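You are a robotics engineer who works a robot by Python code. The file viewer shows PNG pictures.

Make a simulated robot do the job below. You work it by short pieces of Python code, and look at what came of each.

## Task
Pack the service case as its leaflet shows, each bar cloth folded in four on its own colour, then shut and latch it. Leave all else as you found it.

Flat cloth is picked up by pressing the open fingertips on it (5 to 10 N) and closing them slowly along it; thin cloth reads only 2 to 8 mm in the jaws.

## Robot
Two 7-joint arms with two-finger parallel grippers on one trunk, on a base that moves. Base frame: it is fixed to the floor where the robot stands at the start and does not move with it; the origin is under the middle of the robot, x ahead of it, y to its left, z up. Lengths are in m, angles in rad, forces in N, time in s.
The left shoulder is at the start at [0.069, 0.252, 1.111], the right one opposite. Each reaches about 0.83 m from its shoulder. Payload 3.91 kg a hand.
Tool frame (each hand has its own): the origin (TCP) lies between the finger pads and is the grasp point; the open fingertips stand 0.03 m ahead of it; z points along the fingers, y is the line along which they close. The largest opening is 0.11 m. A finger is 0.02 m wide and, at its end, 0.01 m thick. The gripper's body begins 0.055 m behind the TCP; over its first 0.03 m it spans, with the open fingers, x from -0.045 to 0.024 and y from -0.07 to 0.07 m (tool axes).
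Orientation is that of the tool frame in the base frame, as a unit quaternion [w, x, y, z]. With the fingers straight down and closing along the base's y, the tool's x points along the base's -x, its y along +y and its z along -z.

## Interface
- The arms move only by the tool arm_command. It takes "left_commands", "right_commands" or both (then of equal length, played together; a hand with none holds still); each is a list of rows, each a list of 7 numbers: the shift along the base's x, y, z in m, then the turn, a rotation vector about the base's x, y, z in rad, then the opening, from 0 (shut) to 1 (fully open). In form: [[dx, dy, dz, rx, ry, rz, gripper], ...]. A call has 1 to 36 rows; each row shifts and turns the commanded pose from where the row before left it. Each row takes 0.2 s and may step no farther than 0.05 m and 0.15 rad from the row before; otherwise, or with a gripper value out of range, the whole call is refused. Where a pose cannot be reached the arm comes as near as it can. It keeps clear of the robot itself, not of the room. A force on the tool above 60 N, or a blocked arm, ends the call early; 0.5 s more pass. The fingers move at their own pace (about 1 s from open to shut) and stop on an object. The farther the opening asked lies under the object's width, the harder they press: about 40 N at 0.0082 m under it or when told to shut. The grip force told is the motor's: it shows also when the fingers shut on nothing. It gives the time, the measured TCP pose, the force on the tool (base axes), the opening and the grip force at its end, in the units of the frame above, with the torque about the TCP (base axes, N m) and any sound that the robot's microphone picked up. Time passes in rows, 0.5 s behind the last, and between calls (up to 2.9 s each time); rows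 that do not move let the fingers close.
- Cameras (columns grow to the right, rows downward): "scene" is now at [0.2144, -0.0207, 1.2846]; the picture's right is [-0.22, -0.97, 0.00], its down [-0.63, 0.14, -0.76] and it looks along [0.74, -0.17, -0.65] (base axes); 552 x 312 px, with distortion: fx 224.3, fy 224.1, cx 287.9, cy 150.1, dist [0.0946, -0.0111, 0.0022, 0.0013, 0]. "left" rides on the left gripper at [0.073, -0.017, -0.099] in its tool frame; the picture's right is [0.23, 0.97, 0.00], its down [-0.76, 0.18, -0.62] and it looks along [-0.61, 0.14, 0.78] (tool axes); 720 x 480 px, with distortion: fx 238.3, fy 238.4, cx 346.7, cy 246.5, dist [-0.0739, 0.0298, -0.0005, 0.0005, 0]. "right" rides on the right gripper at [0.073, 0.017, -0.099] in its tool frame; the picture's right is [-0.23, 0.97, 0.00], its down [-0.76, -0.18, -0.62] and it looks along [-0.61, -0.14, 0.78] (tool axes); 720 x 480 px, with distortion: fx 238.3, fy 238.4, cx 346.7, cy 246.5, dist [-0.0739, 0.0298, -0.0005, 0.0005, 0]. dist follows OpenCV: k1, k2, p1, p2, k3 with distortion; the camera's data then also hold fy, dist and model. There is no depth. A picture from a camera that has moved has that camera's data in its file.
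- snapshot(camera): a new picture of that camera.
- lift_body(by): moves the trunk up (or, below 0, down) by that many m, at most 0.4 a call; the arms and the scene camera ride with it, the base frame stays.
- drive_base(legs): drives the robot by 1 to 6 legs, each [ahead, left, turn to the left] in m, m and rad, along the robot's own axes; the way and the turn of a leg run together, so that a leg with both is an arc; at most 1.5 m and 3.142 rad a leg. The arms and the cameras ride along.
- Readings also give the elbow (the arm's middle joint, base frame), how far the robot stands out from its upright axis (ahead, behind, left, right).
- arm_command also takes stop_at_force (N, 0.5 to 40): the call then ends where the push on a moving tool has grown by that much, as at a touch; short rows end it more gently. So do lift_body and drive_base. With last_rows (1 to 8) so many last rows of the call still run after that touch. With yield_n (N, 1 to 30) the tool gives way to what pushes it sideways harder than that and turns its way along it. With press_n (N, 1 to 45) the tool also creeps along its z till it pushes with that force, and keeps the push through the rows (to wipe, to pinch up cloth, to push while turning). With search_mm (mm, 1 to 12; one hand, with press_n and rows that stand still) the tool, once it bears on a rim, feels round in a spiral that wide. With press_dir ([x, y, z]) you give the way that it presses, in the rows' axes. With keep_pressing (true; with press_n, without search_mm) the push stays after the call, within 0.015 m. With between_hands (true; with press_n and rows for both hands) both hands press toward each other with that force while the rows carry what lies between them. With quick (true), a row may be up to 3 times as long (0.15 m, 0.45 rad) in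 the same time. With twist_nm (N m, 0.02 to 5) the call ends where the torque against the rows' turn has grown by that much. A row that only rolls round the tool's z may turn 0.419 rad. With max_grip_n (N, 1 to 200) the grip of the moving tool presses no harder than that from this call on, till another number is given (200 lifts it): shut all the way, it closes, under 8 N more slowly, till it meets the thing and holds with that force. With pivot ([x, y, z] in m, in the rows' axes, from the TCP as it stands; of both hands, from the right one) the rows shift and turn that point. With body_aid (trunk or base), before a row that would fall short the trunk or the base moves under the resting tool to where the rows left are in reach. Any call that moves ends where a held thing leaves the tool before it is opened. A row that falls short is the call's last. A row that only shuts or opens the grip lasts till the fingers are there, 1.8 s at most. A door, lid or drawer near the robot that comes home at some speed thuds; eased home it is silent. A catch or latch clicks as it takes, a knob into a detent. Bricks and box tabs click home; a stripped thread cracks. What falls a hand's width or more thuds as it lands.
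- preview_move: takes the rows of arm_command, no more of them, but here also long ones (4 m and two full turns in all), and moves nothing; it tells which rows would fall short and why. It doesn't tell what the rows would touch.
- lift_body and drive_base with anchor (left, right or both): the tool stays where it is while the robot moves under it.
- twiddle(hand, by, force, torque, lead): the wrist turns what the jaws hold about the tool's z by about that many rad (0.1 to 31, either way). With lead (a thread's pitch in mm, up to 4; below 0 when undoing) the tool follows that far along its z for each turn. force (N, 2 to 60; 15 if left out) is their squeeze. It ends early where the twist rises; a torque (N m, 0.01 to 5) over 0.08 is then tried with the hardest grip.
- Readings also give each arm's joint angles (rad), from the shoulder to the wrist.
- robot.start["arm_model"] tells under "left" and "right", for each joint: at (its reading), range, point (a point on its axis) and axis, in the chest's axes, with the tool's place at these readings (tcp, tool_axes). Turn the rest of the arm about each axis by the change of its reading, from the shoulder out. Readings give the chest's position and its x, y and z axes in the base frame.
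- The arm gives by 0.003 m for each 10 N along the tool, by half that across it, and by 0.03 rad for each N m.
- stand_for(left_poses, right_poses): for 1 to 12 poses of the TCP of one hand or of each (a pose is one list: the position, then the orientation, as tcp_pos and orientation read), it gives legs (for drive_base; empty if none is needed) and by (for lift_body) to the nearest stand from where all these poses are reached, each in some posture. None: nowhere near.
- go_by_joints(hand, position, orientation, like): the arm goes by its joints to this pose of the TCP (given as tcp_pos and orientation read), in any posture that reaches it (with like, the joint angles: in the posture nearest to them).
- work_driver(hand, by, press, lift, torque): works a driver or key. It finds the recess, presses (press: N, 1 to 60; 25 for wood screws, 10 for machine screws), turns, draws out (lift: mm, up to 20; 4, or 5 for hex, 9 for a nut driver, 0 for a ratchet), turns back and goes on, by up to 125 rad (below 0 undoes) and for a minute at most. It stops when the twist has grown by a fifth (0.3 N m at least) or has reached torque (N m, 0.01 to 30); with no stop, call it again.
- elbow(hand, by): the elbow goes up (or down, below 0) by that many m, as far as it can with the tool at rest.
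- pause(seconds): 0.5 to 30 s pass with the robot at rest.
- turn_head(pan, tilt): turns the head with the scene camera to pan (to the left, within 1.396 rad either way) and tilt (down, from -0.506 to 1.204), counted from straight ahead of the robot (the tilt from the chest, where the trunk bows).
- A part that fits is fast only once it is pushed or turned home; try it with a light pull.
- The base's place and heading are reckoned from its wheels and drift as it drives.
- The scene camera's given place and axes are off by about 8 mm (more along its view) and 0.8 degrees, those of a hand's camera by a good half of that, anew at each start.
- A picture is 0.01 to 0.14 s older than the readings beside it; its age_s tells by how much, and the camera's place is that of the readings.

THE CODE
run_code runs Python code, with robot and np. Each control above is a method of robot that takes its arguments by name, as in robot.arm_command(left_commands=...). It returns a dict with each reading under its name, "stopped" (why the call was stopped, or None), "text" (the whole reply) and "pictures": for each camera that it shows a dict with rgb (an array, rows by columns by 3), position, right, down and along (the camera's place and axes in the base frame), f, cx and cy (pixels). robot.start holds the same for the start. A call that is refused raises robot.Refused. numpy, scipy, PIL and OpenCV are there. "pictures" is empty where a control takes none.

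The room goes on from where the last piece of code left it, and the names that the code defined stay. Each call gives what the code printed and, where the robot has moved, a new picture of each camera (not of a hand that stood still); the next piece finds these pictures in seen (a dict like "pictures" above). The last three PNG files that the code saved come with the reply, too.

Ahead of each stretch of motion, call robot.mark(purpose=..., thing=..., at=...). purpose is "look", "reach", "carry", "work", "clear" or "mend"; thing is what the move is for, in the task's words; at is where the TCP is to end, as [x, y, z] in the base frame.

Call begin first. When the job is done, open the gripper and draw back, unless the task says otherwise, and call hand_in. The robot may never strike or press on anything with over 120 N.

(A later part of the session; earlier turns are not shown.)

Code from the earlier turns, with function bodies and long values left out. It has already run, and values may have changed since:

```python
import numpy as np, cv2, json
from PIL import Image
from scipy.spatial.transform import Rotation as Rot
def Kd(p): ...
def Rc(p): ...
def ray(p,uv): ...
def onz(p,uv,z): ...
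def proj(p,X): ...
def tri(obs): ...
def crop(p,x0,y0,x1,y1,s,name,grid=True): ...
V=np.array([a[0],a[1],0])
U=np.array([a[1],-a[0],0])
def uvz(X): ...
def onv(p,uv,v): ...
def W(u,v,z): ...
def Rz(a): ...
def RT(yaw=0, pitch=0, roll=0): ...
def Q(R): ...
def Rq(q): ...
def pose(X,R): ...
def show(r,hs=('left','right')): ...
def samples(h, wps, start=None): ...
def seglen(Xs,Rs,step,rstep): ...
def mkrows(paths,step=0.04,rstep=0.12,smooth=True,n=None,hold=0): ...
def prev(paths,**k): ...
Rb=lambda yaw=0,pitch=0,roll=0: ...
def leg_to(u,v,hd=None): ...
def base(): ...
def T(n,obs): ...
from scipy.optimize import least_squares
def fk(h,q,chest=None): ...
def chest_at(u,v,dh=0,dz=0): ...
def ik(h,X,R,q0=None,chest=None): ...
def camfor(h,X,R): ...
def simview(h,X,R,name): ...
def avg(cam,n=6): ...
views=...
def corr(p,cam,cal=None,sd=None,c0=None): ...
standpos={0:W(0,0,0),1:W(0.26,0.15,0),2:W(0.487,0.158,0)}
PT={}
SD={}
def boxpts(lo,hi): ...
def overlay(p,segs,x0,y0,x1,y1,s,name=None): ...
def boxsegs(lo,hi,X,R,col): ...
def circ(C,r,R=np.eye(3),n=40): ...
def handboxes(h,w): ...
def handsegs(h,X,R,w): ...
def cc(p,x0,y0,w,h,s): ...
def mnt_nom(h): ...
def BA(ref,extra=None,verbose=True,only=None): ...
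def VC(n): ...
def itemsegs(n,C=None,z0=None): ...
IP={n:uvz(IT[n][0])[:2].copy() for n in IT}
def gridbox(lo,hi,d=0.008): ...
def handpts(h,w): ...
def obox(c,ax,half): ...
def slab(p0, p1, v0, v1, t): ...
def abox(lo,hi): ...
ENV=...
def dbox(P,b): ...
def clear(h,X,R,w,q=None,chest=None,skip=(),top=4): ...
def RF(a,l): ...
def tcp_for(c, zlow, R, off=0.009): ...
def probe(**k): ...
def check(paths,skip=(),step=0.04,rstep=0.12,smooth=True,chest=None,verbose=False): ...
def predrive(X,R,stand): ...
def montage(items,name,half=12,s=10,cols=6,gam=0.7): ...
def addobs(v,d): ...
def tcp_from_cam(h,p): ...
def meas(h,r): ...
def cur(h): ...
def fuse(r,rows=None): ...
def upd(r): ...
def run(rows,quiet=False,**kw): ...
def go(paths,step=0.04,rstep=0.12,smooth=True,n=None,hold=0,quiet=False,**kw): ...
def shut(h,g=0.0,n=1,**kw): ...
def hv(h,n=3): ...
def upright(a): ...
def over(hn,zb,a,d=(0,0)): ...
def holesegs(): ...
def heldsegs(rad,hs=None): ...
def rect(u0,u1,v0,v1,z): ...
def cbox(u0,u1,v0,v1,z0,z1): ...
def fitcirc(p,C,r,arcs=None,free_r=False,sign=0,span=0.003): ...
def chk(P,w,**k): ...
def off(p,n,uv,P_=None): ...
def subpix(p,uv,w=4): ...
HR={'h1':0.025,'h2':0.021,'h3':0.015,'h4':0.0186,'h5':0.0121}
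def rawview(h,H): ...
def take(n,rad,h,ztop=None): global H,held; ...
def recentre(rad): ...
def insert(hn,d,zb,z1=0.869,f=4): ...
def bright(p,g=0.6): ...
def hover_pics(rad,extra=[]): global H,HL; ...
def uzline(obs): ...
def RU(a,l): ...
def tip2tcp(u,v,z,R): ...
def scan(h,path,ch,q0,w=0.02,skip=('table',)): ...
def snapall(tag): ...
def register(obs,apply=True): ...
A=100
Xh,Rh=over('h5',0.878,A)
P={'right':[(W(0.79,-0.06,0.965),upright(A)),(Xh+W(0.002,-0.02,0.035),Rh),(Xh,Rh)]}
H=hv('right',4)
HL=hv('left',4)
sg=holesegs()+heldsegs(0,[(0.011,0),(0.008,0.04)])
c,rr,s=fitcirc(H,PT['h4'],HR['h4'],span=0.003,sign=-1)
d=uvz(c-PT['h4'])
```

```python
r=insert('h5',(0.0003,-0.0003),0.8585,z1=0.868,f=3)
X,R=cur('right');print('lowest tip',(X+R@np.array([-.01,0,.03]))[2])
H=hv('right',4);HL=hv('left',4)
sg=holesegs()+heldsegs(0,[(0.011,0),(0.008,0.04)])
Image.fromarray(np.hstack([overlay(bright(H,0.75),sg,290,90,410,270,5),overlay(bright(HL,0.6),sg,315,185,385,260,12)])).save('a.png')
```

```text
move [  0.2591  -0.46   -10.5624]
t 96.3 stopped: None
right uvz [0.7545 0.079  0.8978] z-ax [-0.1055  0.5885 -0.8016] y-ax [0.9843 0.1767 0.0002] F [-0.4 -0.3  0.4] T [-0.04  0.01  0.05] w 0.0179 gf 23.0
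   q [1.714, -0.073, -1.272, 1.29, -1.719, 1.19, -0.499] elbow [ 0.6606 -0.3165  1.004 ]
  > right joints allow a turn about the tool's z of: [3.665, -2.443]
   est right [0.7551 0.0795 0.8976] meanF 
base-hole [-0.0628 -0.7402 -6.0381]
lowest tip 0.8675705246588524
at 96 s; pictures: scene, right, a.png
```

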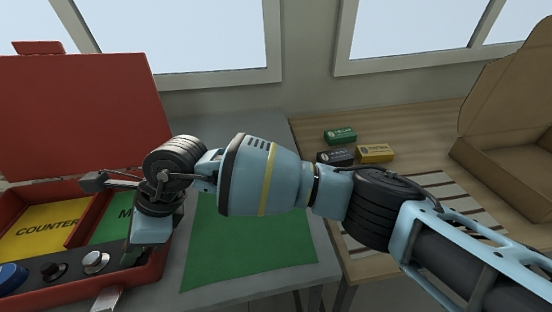

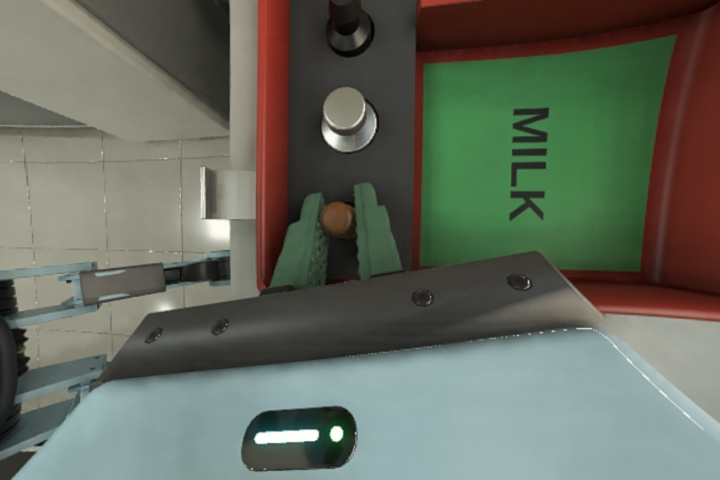

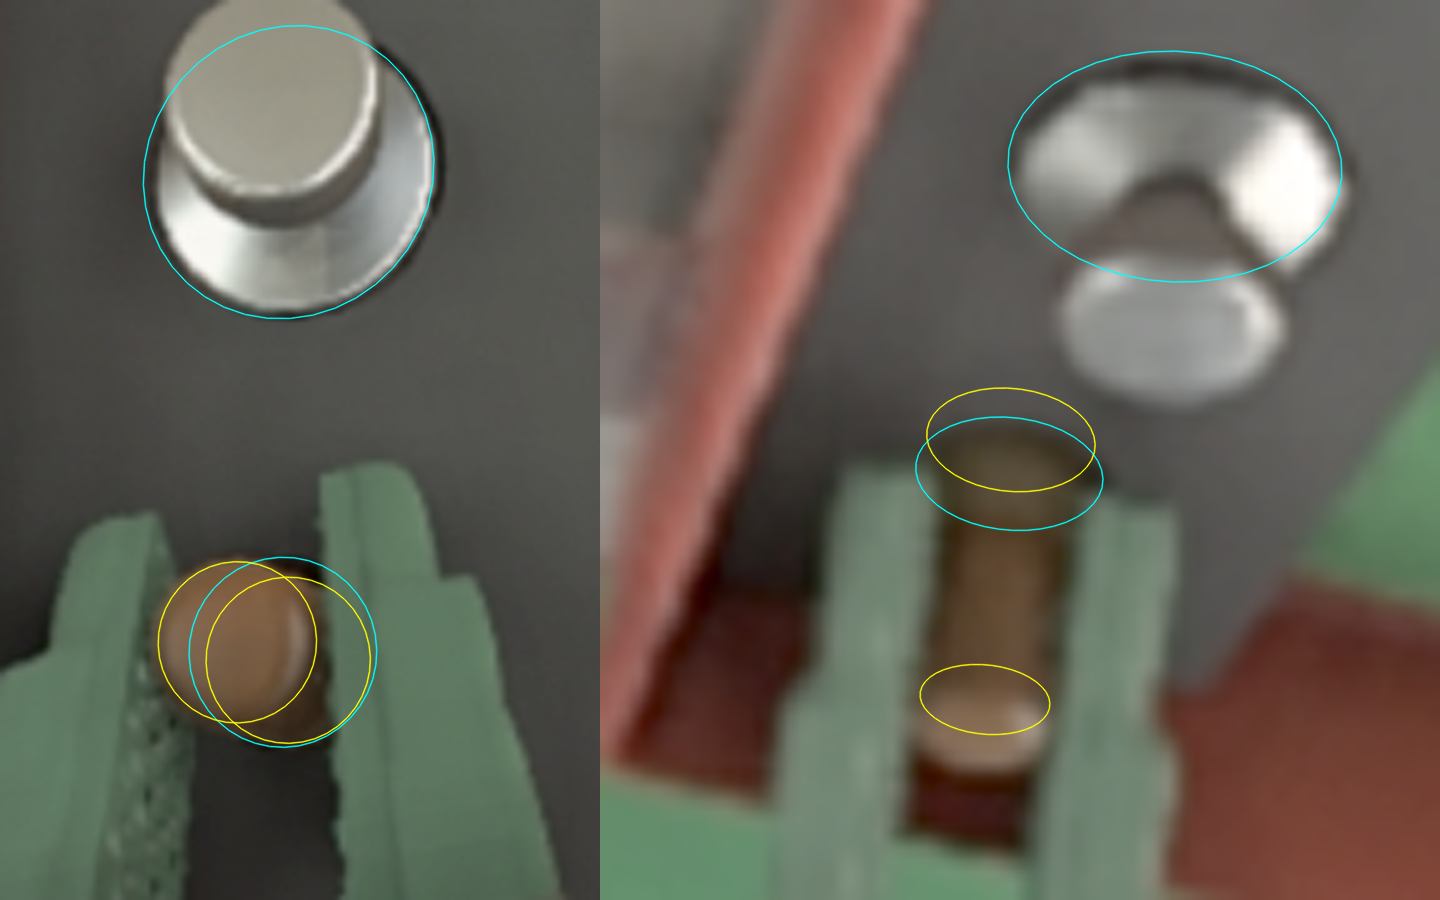

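```python
robot.mark(purpose='clear',thing='brush',at=(cur('right')[0]+[0,0,0.05]).tolist())
r=shut('right',0.24)
IP['brush']=uvz(PT['h5'])[:2]
HL=hv('left',4)
overlay(bright(HL,0.6),holesegs()+[(circ(W(*IP['brush'],0.846+0.042),0.008),(255,255,0))],315,185,385,260,10,'a.png')
def topview(p,u0,u1,v0,v1,z=0.841,res=0.0005):
    us=np.arange(u1,u0,-res);vs=np.arange(v1,v0,-res);UU,VV=np.meshgrid(us,vs,indexing='ij')
    P_=UU.reshape(-1,1)*U+VV.reshape(-1,1)*V+[0,0,z]
    K,d=Kd(p);c=(P_-p['position'])@Rc(p);x=c[:,0]/c[:,2];y=c[:,1]/c[:,2];r2=x*x+y*y;k=1+d[0]*r2+d[1]*r2*r2
    xd=x*k+2*d[2]*x*y+d[3]*(r2+2*x*x);yd=y*k+d[2]*(r2+2*y*y)+2*d[3]*x*y
    mx=(K[0,0]*xd+K[0,2]);my=(K[1,1]*yd+K[1,2]);mx[(c[:,2]<0)|(r2>4.5)]=-10
    return cv2.remap(p['rgb'],mx.reshape(UU.shape).astype(np.float32),my.reshape(UU.shape).astype(np.float32),cv2.INTER_CUBIC),us,vs
import matplotlib
```

```text
t 97.1 stopped: None
right uvz [0.7545 0.079  0.8979] z-ax [-0.1055  0.5885 -0.8016] y-ax [0.9843 0.1767 0.0002] F [ 0.8 -0.1  0. ] T [-0.01  0.01 -0.03] w 0.0258 gf 0.1
   q [1.714, -0.073, -1.272, 1.29, -1.719, 1.19, -0.499] elbow [ 0.6606 -0.3165  1.004 ]
  > right joints allow a turn about the tool's z of: [3.665, -2.443]
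   est right [0.755  0.0793 0.8977] meanF [ 0.4  0.  -0. ]
Traceback (most recent call last):
  File "code84", line 14, in <module>
    import matplotlib
ModuleNotFoundError: No module named 'matplotlib'
at 97 s; pictures: scene, right, a.png
```

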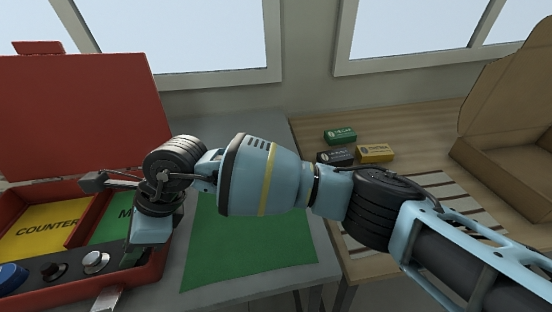

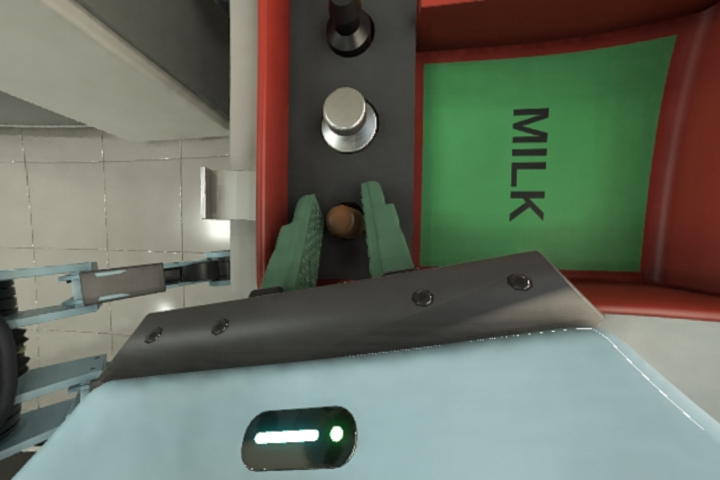

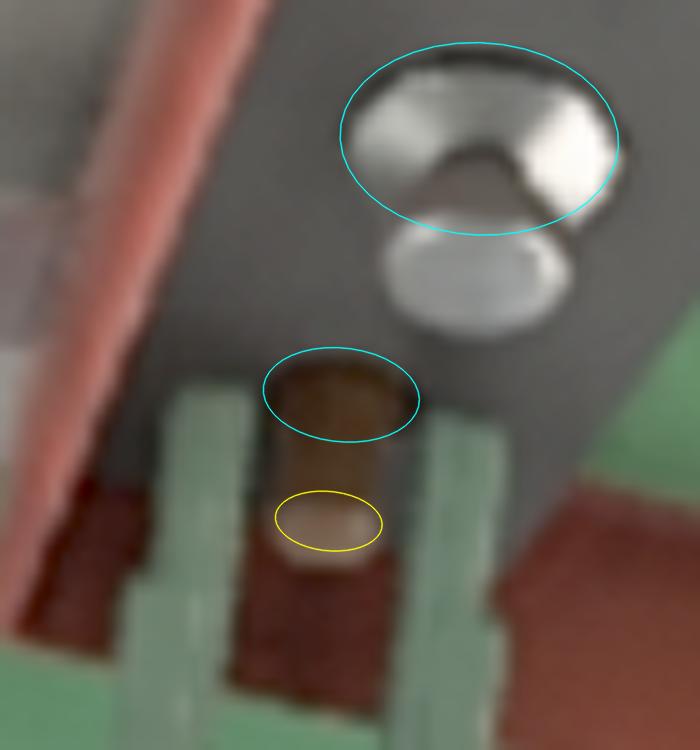

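```python
def tv(p,u0,u1,v0,v1,z=0.841,res=0.0005,name=None,gam=0.75,marks=[]):
    im,us,vs=topview(p,u0,u1,v0,v1,z,res);im=(255*(im/255.)**gam).astype(np.uint8)
    for u in np.arange(np.ceil(u0/0.02)*0.02,u1,0.02):
        y=int((u1-u)/res);cv2.line(im,(0,y),(8,y),(255,0,255),1);cv2.putText(im,f'{u:.2f}',(10,y+4),0,0.38,(255,0,255),1)
    for v in np.arange(np.ceil(v0/0.02)*0.02,v1,0.02):
        x=int((v1-v)/res);cv2.line(im,(x,0),(x,8),(255,0,255),1);cv2.putText(im,f'{v:.2f}',(x-16,20),0,0.36,(255,0,255),1)
    for u,v in marks: cv2.drawMarker(im,(int((v1-v)/res),int((u1-u)/res)),(255,0,0),cv2.MARKER_CROSS,12,1)
    if name: Image.fromarray(im).save(name)
    return im
a=tv(VC('S9'),0.63,0.96,-0.29,0.05,marks=[uvz(PT[n])[:2] for n in('gFL','gFR','gNL','gNR')]);b=tv(VC('L1'),0.63,0.96,0.36,0.70)
Image.fromarray(np.hstack([b,a])).save('a.png')
im,us,vs=topview(VC('R8'),0.69,0.93,0.39,0.425,res=0.0002)
g=im[...,0].astype(float)-im[...,2];g=(g-g[:,-10:].mean(1,keepdims=True))/(g[:,:10].mean(1,keepdims=True)-g[:,-10:].mean(1,keepdims=True))
e=0.425-np.clip(g,0,1).sum(1)*0.0002;e=e[:len(e)//25*25].reshape(-1,25).mean(1);print((np.diff(e)*1000).round(2))
```

```text
[-0.12  0.18 -0.2   0.23 -0.02  0.02 -0.39  0.26  0.16 -0.23 -0.16 -0.01 -0.16 -0.15 -0.38  0.16  0.26 -0.09 -0.16  0.17  0.4   0.21  0.17  0.59
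 -0.04  0.32  0.39  0.64  0.49  0.33  0.55  0.39  0.28  0.51  0.7   0.4   0.24  0.32  0.14  0.07  0.31  0.21  0.17  0.01  0.31  0.15 -0.02]
at 97 s; pictures: a.png
```

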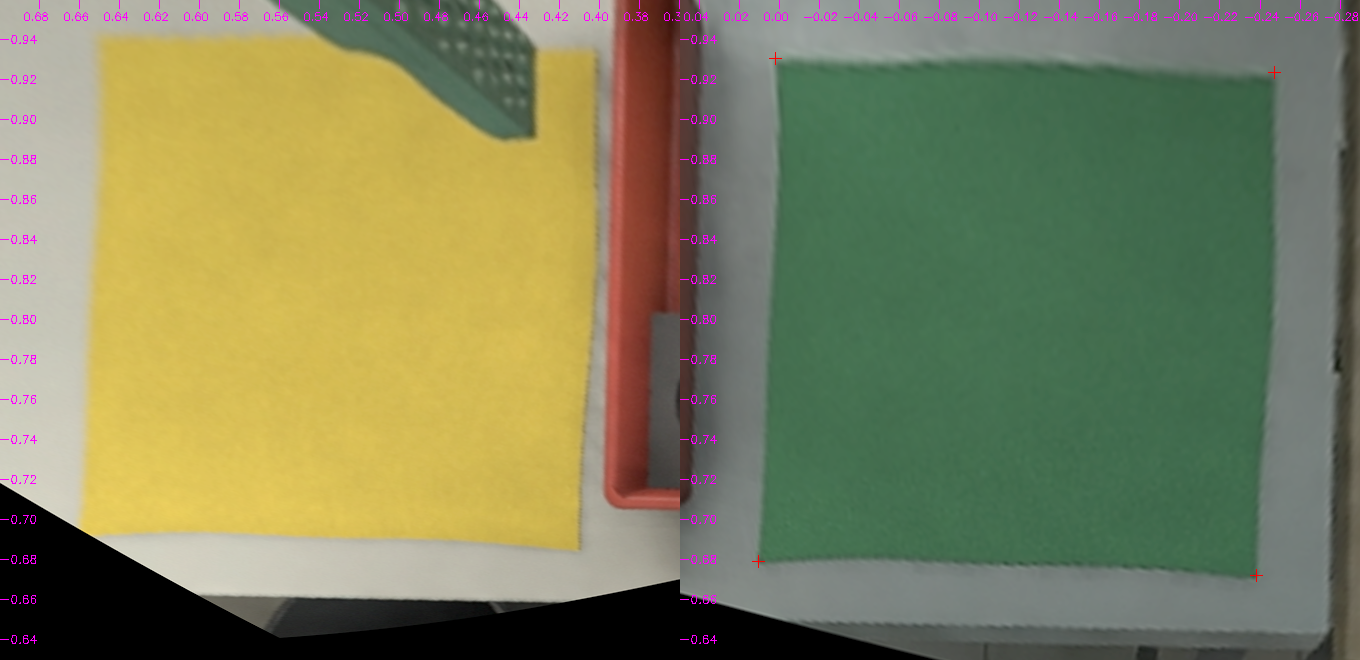

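```python
from scipy.spatial import cKDTree
def handgap(pl,pr,wl=0.02,wr=0.02):
    A=np.vstack(list(handpts('left',wl).values()))@pl[1].T+pl[0];B=np.vstack(list(handpts('right',wr).values()))@pr[1].T+pr[0]
    return round(float(cKDTree(A).query(B)[0].min()),3),round(float(np.linalg.norm(pl[0]-0.19*pl[1][:,2]-pr[0]+0.19*pr[1][:,2])),3)
def gaps(rows):
    S={h:cur(h) for h in('left','right')};o=[]
    for i in range(len(list(rows.values())[0])):
        for h in rows: w=rows[h][i];S[h]=(S[h][0]+w[:3],Rot.from_rotvec(w[3:6]).as_matrix()@S[h][1])
        o.append(handgap(S['left'],S['right']))
    return o
ya=-1.7
RLp=RU(ya,0);RRp=RF(ya,0);w0=0.04/0.11
pL=(0.9165,-0.033);pR=(0.911,-0.2135)
XL=tip2tcp(*pL,0.846,RLp);XR=tip2tcp(*pR,0.846,RRp)
X,R=cur('right');Xl,Rl=cur('left')
P={'right':[(X+W(0.003,-0.02,0.05),R,0.24),(W(0.83,-0.13,0.965),RF(45,20),w0),(XR+W(-0.01,0,0.05),RRp,w0),(XR,RRp,w0)],
   'left':[(Xl+W(0.004,-0.01,0),Rl,0.9),(W(0.78,0.12,0.99),RU(-45,10),0.55),(XL+W(-0.012,0,0.055),RLp,w0),(XL,RLp,w0)]}
check(P,skip=('brush','table'));print(gaps(mkrows(P)))
P2={'right':P['right']+[(XR+W(0,0.016,0),RRp,0)],'left':P['left']+[(XL+W(0,-0.016,0),RLp,0)]}
r=prev(P2)
```

```text
right 19 rows; ik err 0.0 q [ 1.86  0.22 -1.3   1.05 -1.87  1.65  0.83] [(0.024, 'fing', 'cF', 0), (0.024, 'fing', 'cR', 1), (0.116, 'fing', 'foam', 6), (0.188, 'cam', 'lid', 11), (0.192, 'body', 'lid', 18)]
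left 19 rows; ik err 0.0 q [ 2.05  0.15 -1.7   0.94  1.63 -1.45  0.74] [(0.031, 'body', 'lid', 18), (0.035, 'fing', 'cR', 14), (0.036, 'body', 'cR', 18), (0.048, 'fing', 'cB', 17), (0.07, 'fing', 'cF', 8)]
[(0.162, 0.401), (0.168, 0.401), (0.17, 0.398), (0.174, 0.394), (0.177, 0.388), (0.18, 0.38), (0.183, 0.37), (0.181, 0.357), (0.171, 0.341), (0.157, 0.322), (0.142, 0.303), (0.123, 0.281), (0.104, 0.258), (0.086, 0.235), (0.07, 0.214), (0.059, 0.197), (0.054, 0.185), (0.055, 0.181), (0.055, 0.181)]
rows 19
every row is in reach
at 97 s; pictures: scene
```

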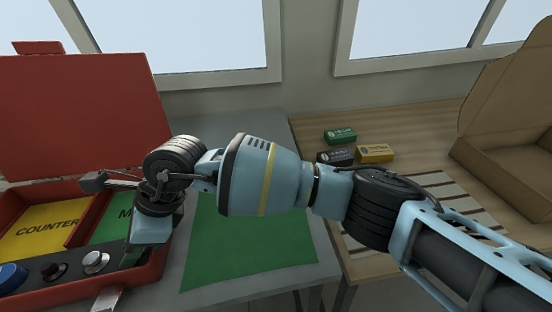

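```python
robot.mark(purpose='reach',thing='green bar cloth',at=XR.tolist())
r=go(P,step=0.035,hold=1)
H=hv('right');HL=hv('left')
```

```text
t 101.7 stopped: None
right uvz [ 0.911  -0.2148  0.8766] z-ax [-0.0023  0.0017 -1.    ] y-ax [-0.032  -0.9995 -0.0016] F [0.6 0.3 0.1] T [-0.01 -0.    0.02] w 0.0397 gf 0.1
   q [1.859, 0.225, -1.306, 1.044, -1.859, 1.649, 0.826] elbow [ 0.6731 -0.4135  1.0504]
left uvz [ 0.9144 -0.031   0.8754] z-ax [ 0.0017  0.0023 -1.    ] y-ax [0.028  0.9996 0.0023] F [-0.1  0.7 -0.2] T [-0.    0.01  0.01] w 0.0399 gf 0.1
   q [2.035, 0.162, -1.679, 0.949, 1.606, -1.456, 0.744] elbow [0.674  0.16   1.0982]
  > left joints allow a turn about the tool's z of: [3.665, -2.269]
  > right joints allow a turn about the tool's z of: [2.269, -3.84]
   est right [ 0.9113 -0.2147  0.8762] meanF 
   est left [ 0.9161 -0.032   0.8757] meanF
at 102 s; pictures: scene, right, left
```

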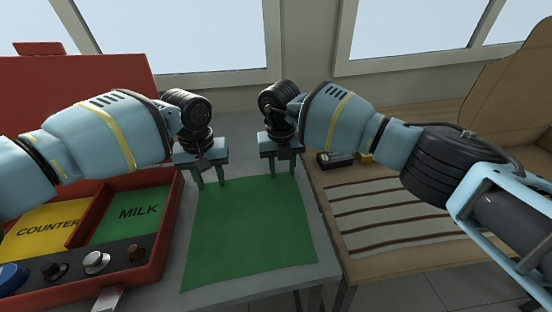

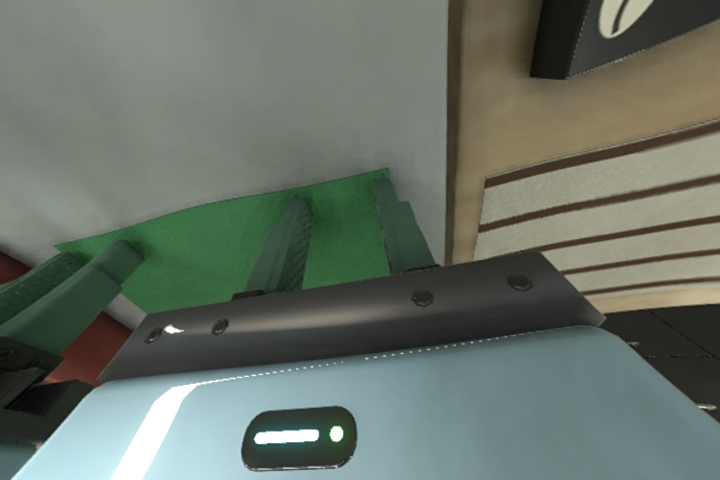

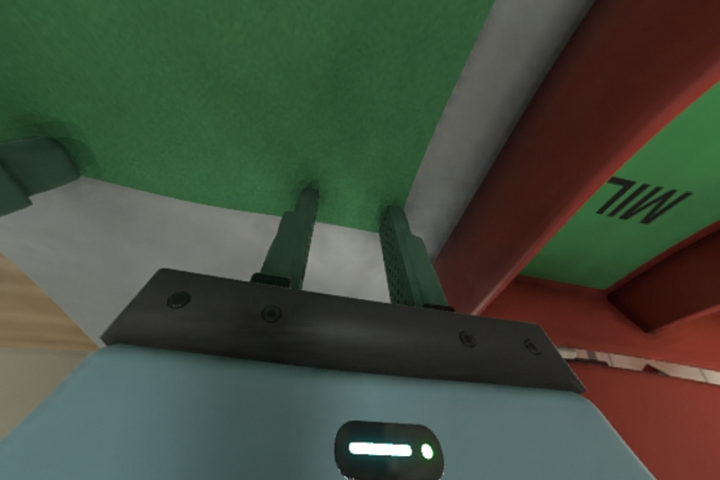

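```python
robot.mark(purpose='work',thing='green bar cloth',at=XR.tolist())
still=lambda g,n:[[0,0,0,0,0,0,g]]*n
r=run({'left':still(w0,5),'right':still(w0,5)},press_n=7,max_grip_n=40)
```

```text
t 103.0 stopped: None
left uvz [ 0.9151 -0.0317  0.8711] z-ax [ 0.0059  0.0009 -1.    ] y-ax [0.028  0.9996 0.0011] F [0.5 0.7 7.2] T [ 0.04 -0.02  0.  ] w 0.0399 gf 0.0
   q [2.026, 0.161, -1.679, 0.944, 1.599, -1.449, 0.742] elbow [0.6737 0.1595 1.0982]
right uvz [ 0.9096 -0.2155  0.8721] z-ax [ 0.002   0.0003 -1.    ] y-ax [-0.032  -0.9995 -0.0004] F [ 0.5 -1.   8.8] T [-0.03  0.01 -0.01] w 0.0397 gf 0.1
   q [1.848, 0.223, -1.311, 1.038, -1.866, 1.635, 0.822] elbow [ 0.6764 -0.4108  1.0491]
  > left joints allow a turn about the tool's z of: [3.665, -2.269]
  > right joints allow a turn about the tool's z of: [2.269, -3.84]
   est left [ 0.9144 -0.031   0.8711] meanF [0.1 0.2 4.5]
   est right [ 0.9102 -0.216   0.872 ] meanF [ 0.4 -0.4  4.2]
at 103 s; pictures: scene, right, left
```

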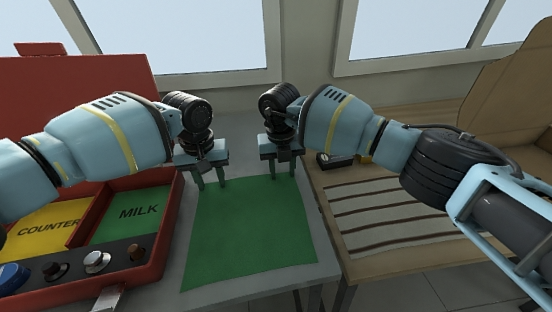

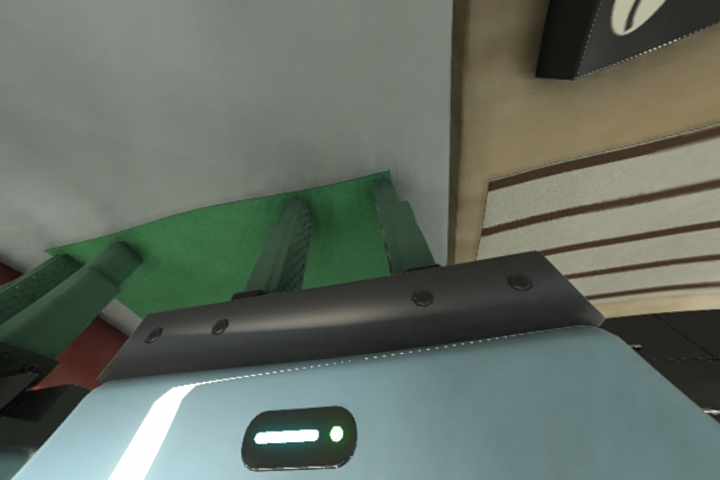

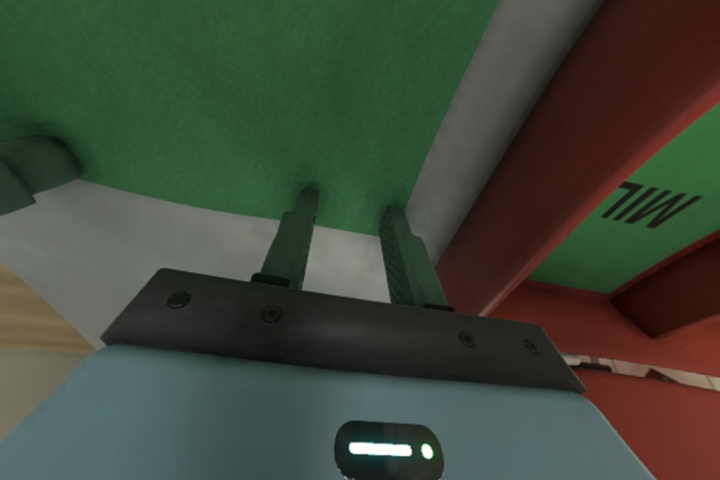

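```python
def closerows(w0,dv,n=9,hold=3):
    d=dv/n
    return [[*d,0,0,0,max(0,w0*(1-(i+1)/n))] for i in range(n)]+still(0,hold)
r=run({'left':closerows(w0,W(0,-0.016,0)),'right':closerows(w0,W(0,0.016,0))},press_n=7)
H=hv('right');HL=hv('left');Sx=corr(avg('scene'),'scene')
Image.fromarray(np.hstack([overlay(bright(H),[],250,120,430,280,4),overlay(bright(HL),[],260,120,440,280,4)])).save('a.png');crop(bright(Sx),160,130,340,310,6,'b.png')
```

```text
t 105.6 stopped: None
left uvz [ 0.9149 -0.0476  0.8717] z-ax [ 0.0034  0.0046 -1.    ] y-ax [0.03   0.9995 0.0047] F [0.3 0.9 6.9] T [ 0.05 -0.07  0.03] w 0.0074 gf 18.1
   q [2.021, 0.11, -1.67, 0.895, 1.595, -1.461, 0.742] elbow [0.6752 0.1436 1.0972]
right uvz [ 0.9103 -0.2004  0.8723] z-ax [ 0.0014  0.0043 -1.    ] y-ax [-0.028  -0.9996 -0.0043] F [-0.5 -1.6  7.9] T [-0.06 -0.01  0.  ] w 0.0078 gf 15.9
   q [1.854, 0.185, -1.314, 1.007, -1.868, 1.632, 0.827] elbow [ 0.6784 -0.3996  1.051 ]
  > left joints allow a turn about the tool's z of: [3.665, -2.269]
  > right joints allow a turn about the tool's z of: [2.269, -3.84]
   est left [ 0.915  -0.0472  0.8711] meanF [-0.1  1.3  6.7]
   est right [ 0.9109 -0.2009  0.8718] meanF [ 0.1 -1.4  7.2]
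at 106 s; pictures: scene, right, left, a.png, b.png
```

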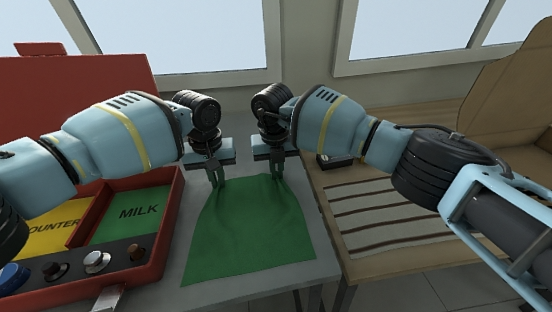

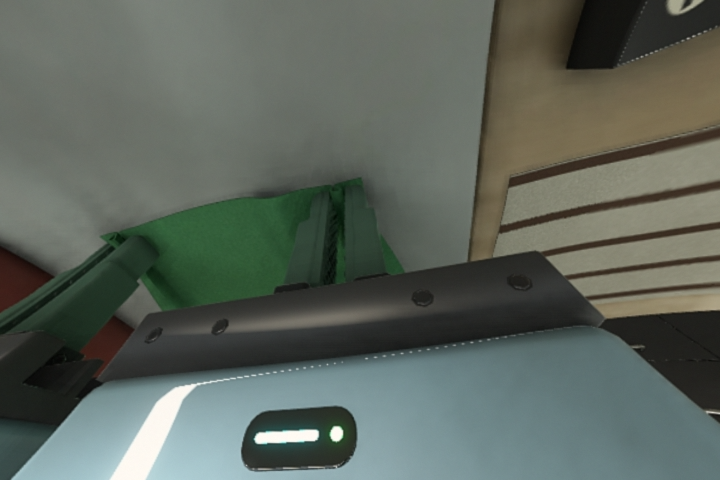

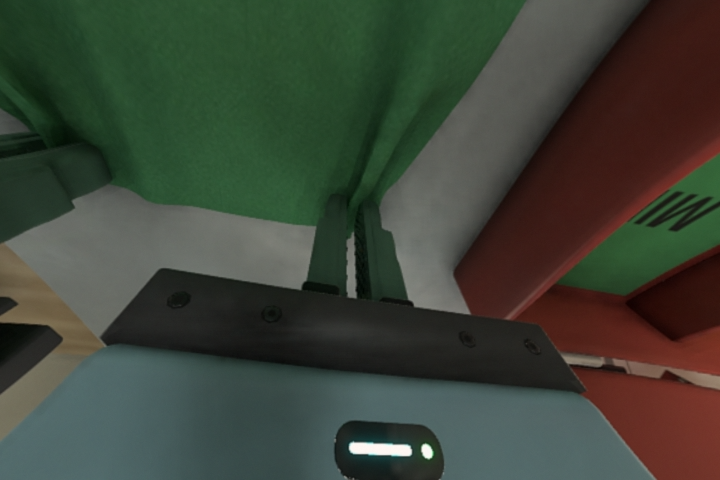

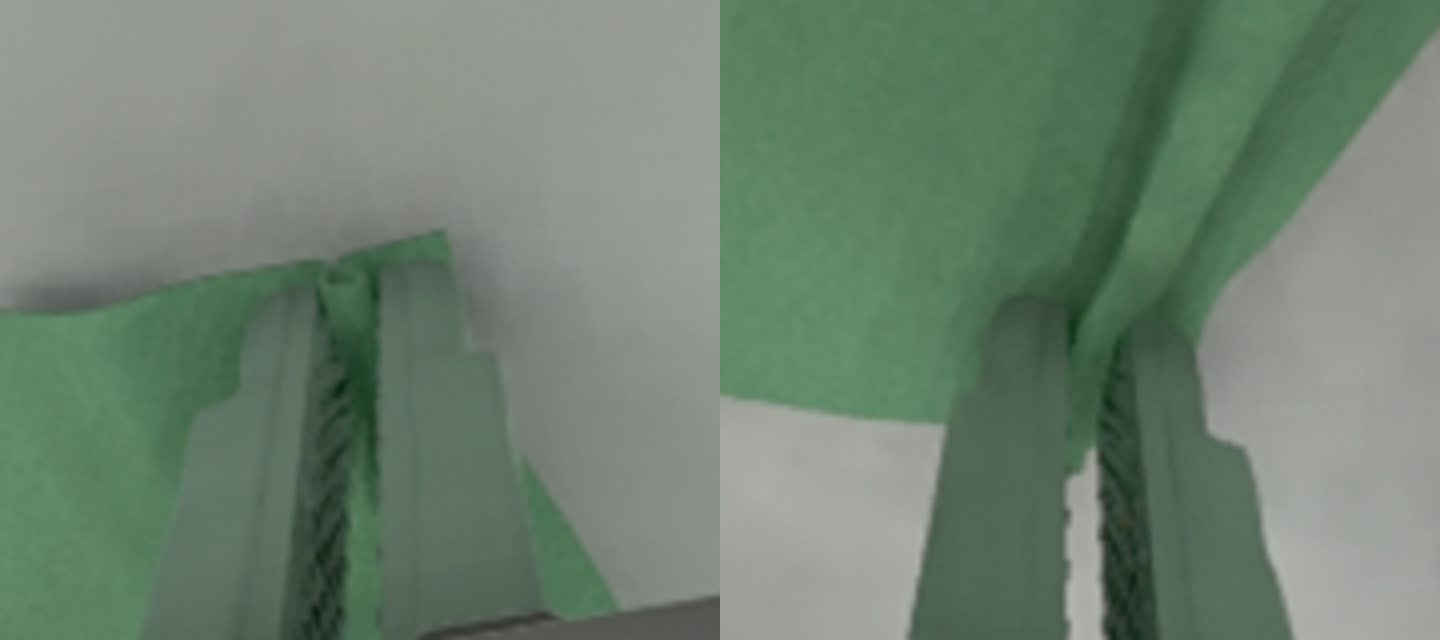

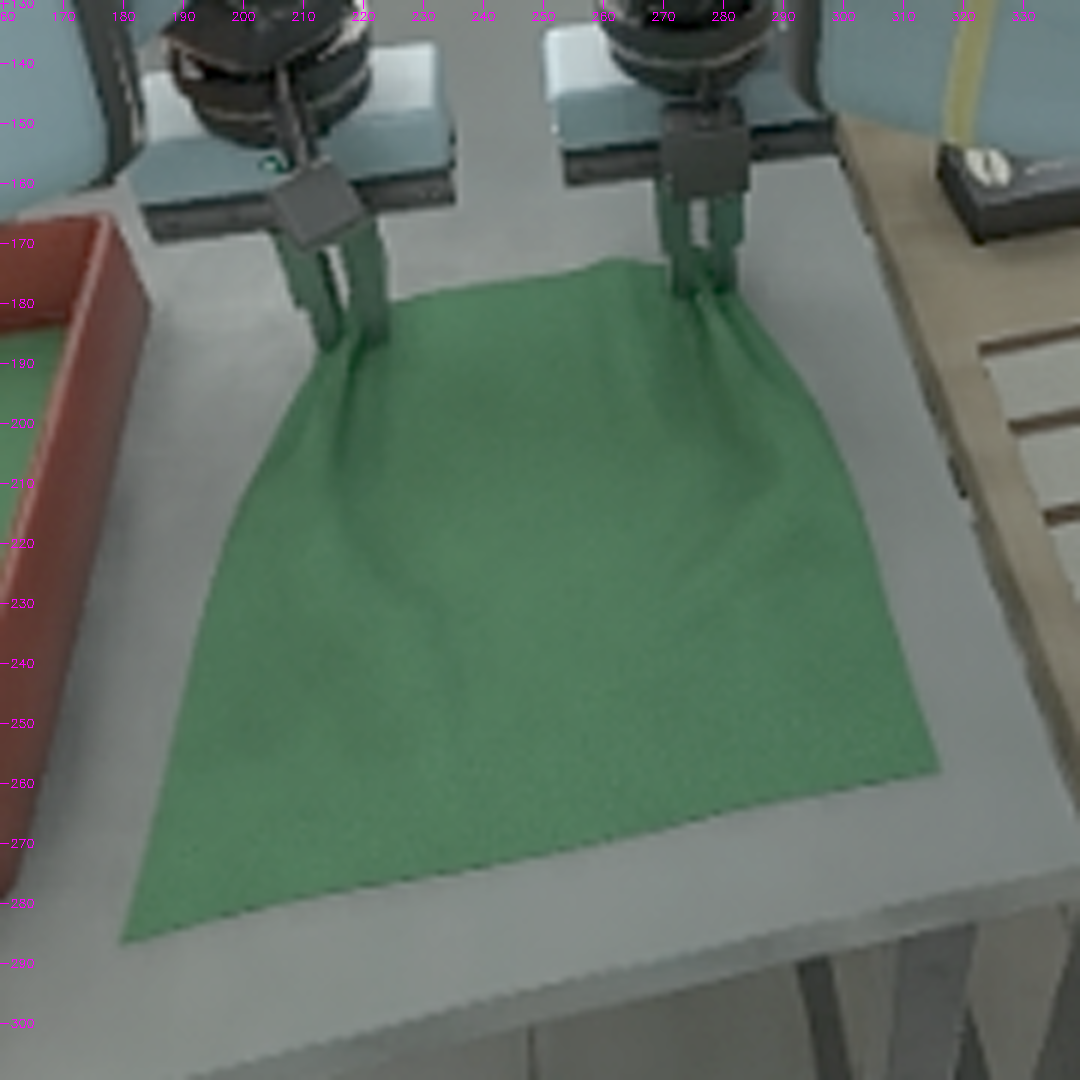

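```python
Sx=corr(avg('scene'),'scene')
nl=uvz(onz(Sx,(160+120/6-.5,130+943/6-.5),0.841));nr=uvz(onz(Sx,(160+941/6-.5,130+771/6-.5),0.841));print(nl,nr)
def byE(h,u,v,z,l,ya=ya):
    R=RU(ya,l) if h=='left' else RF(ya,l);e=np.array([0.01 if h=='left' else -0.01,0,0.03])
    return W(u,v,z)-R@e,R
def foldpath(h,u0,v0,u1,v1,lend,ya=ya,hmax=0.095,zend=0.853,fr=(0.14,0.3,0.5,0.7,0.86,1.0)):
    out=[]
    for f in fr:
        a=np.pi*f;s=(1-np.cos(a))/2*0.6+0.4*f
        out.append(byE(h,u0+(u1-u0)*s,v0+(v1-v0)*s,0.842+(zend-0.842)*f+hmax*np.sin(a)*(1 if f<1 else 0),lend*f,ya))
    return out
P={'left':foldpath('left',0.905,-0.047,0.706,-0.039,52),'right':foldpath('right',0.901,-0.201,0.701,-0.197,52)}
for h in P: print([uvz(x).round(3).tolist() for x,_ in P[h]])
check(P,skip=('table',),step=0.02,rstep=0.08);print(min(gaps(mkrows(P,0.02,0.08))));r=prev(P,step=0.02,rstep=0.08)
```

```text
[0.6882 0.012  0.841 ] [ 0.6786 -0.237   0.841 ]
[[0.894, -0.047, 0.915], [0.858, -0.045, 0.954], [0.801, -0.043, 0.974], [0.745, -0.041, 0.957], [0.709, -0.039, 0.92], [0.689, -0.038, 0.879]]
[[0.89, -0.201, 0.915], [0.854, -0.2, 0.954], [0.797, -0.199, 0.974], [0.74, -0.198, 0.957], [0.704, -0.197, 0.92], [0.684, -0.196, 0.879]]
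left 16 rows; ik err 0.0 q [ 2.04  0.38 -2.02  2.42  0.4  -1.75  2.09] [(0.051, 'body', 'lid', 0), (0.053, 'body', 'cR', 0), (0.059, 'body', 'cF', 15), (0.067, 'fing', 'cF', 13), (0.067, 'fing', 'cR', 13)]
right 16 rows; ik err 0.0 q [ 1.75  0.43 -1.78  2.42 -2.86  1.95  1.89] [(0.183, 'body', 'lid', 0), (0.185, 'body', 'cR', 0), (0.187, 'body', 'cF', 15)]
(0.028, 0.154)
rows 16
every row is in reach
at 106 s; pictures: scene
```

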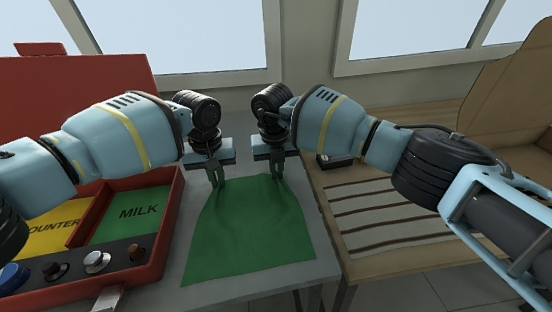

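```python
P={'left':foldpath('left',0.905,-0.047,0.709,-0.039,52),'right':foldpath('right',0.901,-0.201,0.701,-0.197,52)}
robot.mark(purpose='work',thing='green bar cloth',at=P['right'][-1][0].tolist())
r=go({h:v[:4] for h,v in P.items()},step=0.018,rstep=0.08)
```

```text
t 108.8 stopped: None
left uvz [ 0.7474 -0.0392  0.9543] z-ax [ 0.5882 -0.0244 -0.8084] y-ax [ 0.0318  0.9995 -0.0071] F [0.7 0.1 0. ] T [-0.    0.01 -0.01] w 0.0073 gf 16.9
   q [2.25, 0.497, -1.761, 2.231, 1.0, -1.478, 1.756] elbow [0.6427 0.2682 1.159 ]
right uvz [ 0.7393 -0.1945  0.9529] z-ax [ 0.5881 -0.0214 -0.8085] y-ax [-0.0328 -0.9995  0.0026] F [ 0.  -1.   0.6] T [ 0.01 -0.02 -0.02] w 0.0077 gf 16.0
   q [1.97, 0.483, -1.485, 2.246, -2.244, 1.78, 1.71] elbow [ 0.6573 -0.4952  1.0789]
  > left joints allow a turn about the tool's z of: [5.236, -1.745]
  > right joints allow a turn about the tool's z of: [1.396, -5.236]
   est left [ 0.747  -0.0404  0.9548] meanF 
   est right [ 0.7394 -0.1946  0.9527] meanF
at 109 s; pictures: scene, right, left
```

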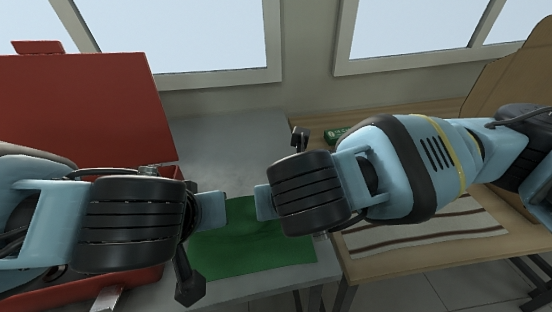

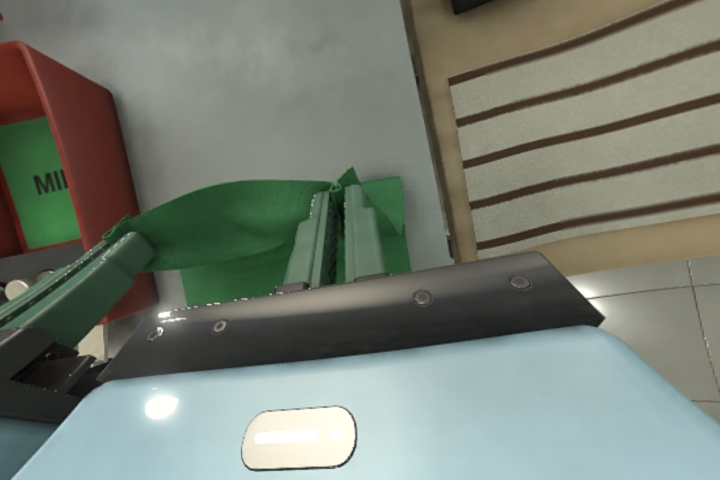

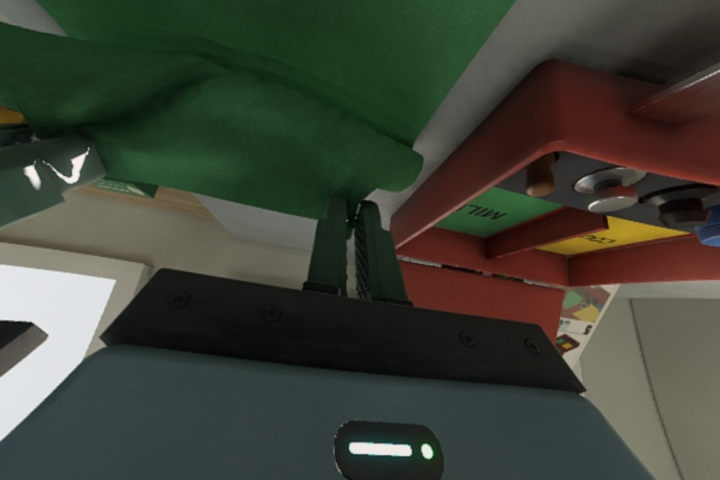

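```python
H=hv('right');HL=hv('left');Sx=corr(avg('scene'),'scene')
crop(bright(Sx),170,180,340,312,8,'a.png');crop(bright(H),90,140,450,320,4,'b.png');crop(bright(HL,0.5),0,0,520,260,3,'c.png')
```

```text
at 110 s; pictures: a.png, b.png, c.png
```

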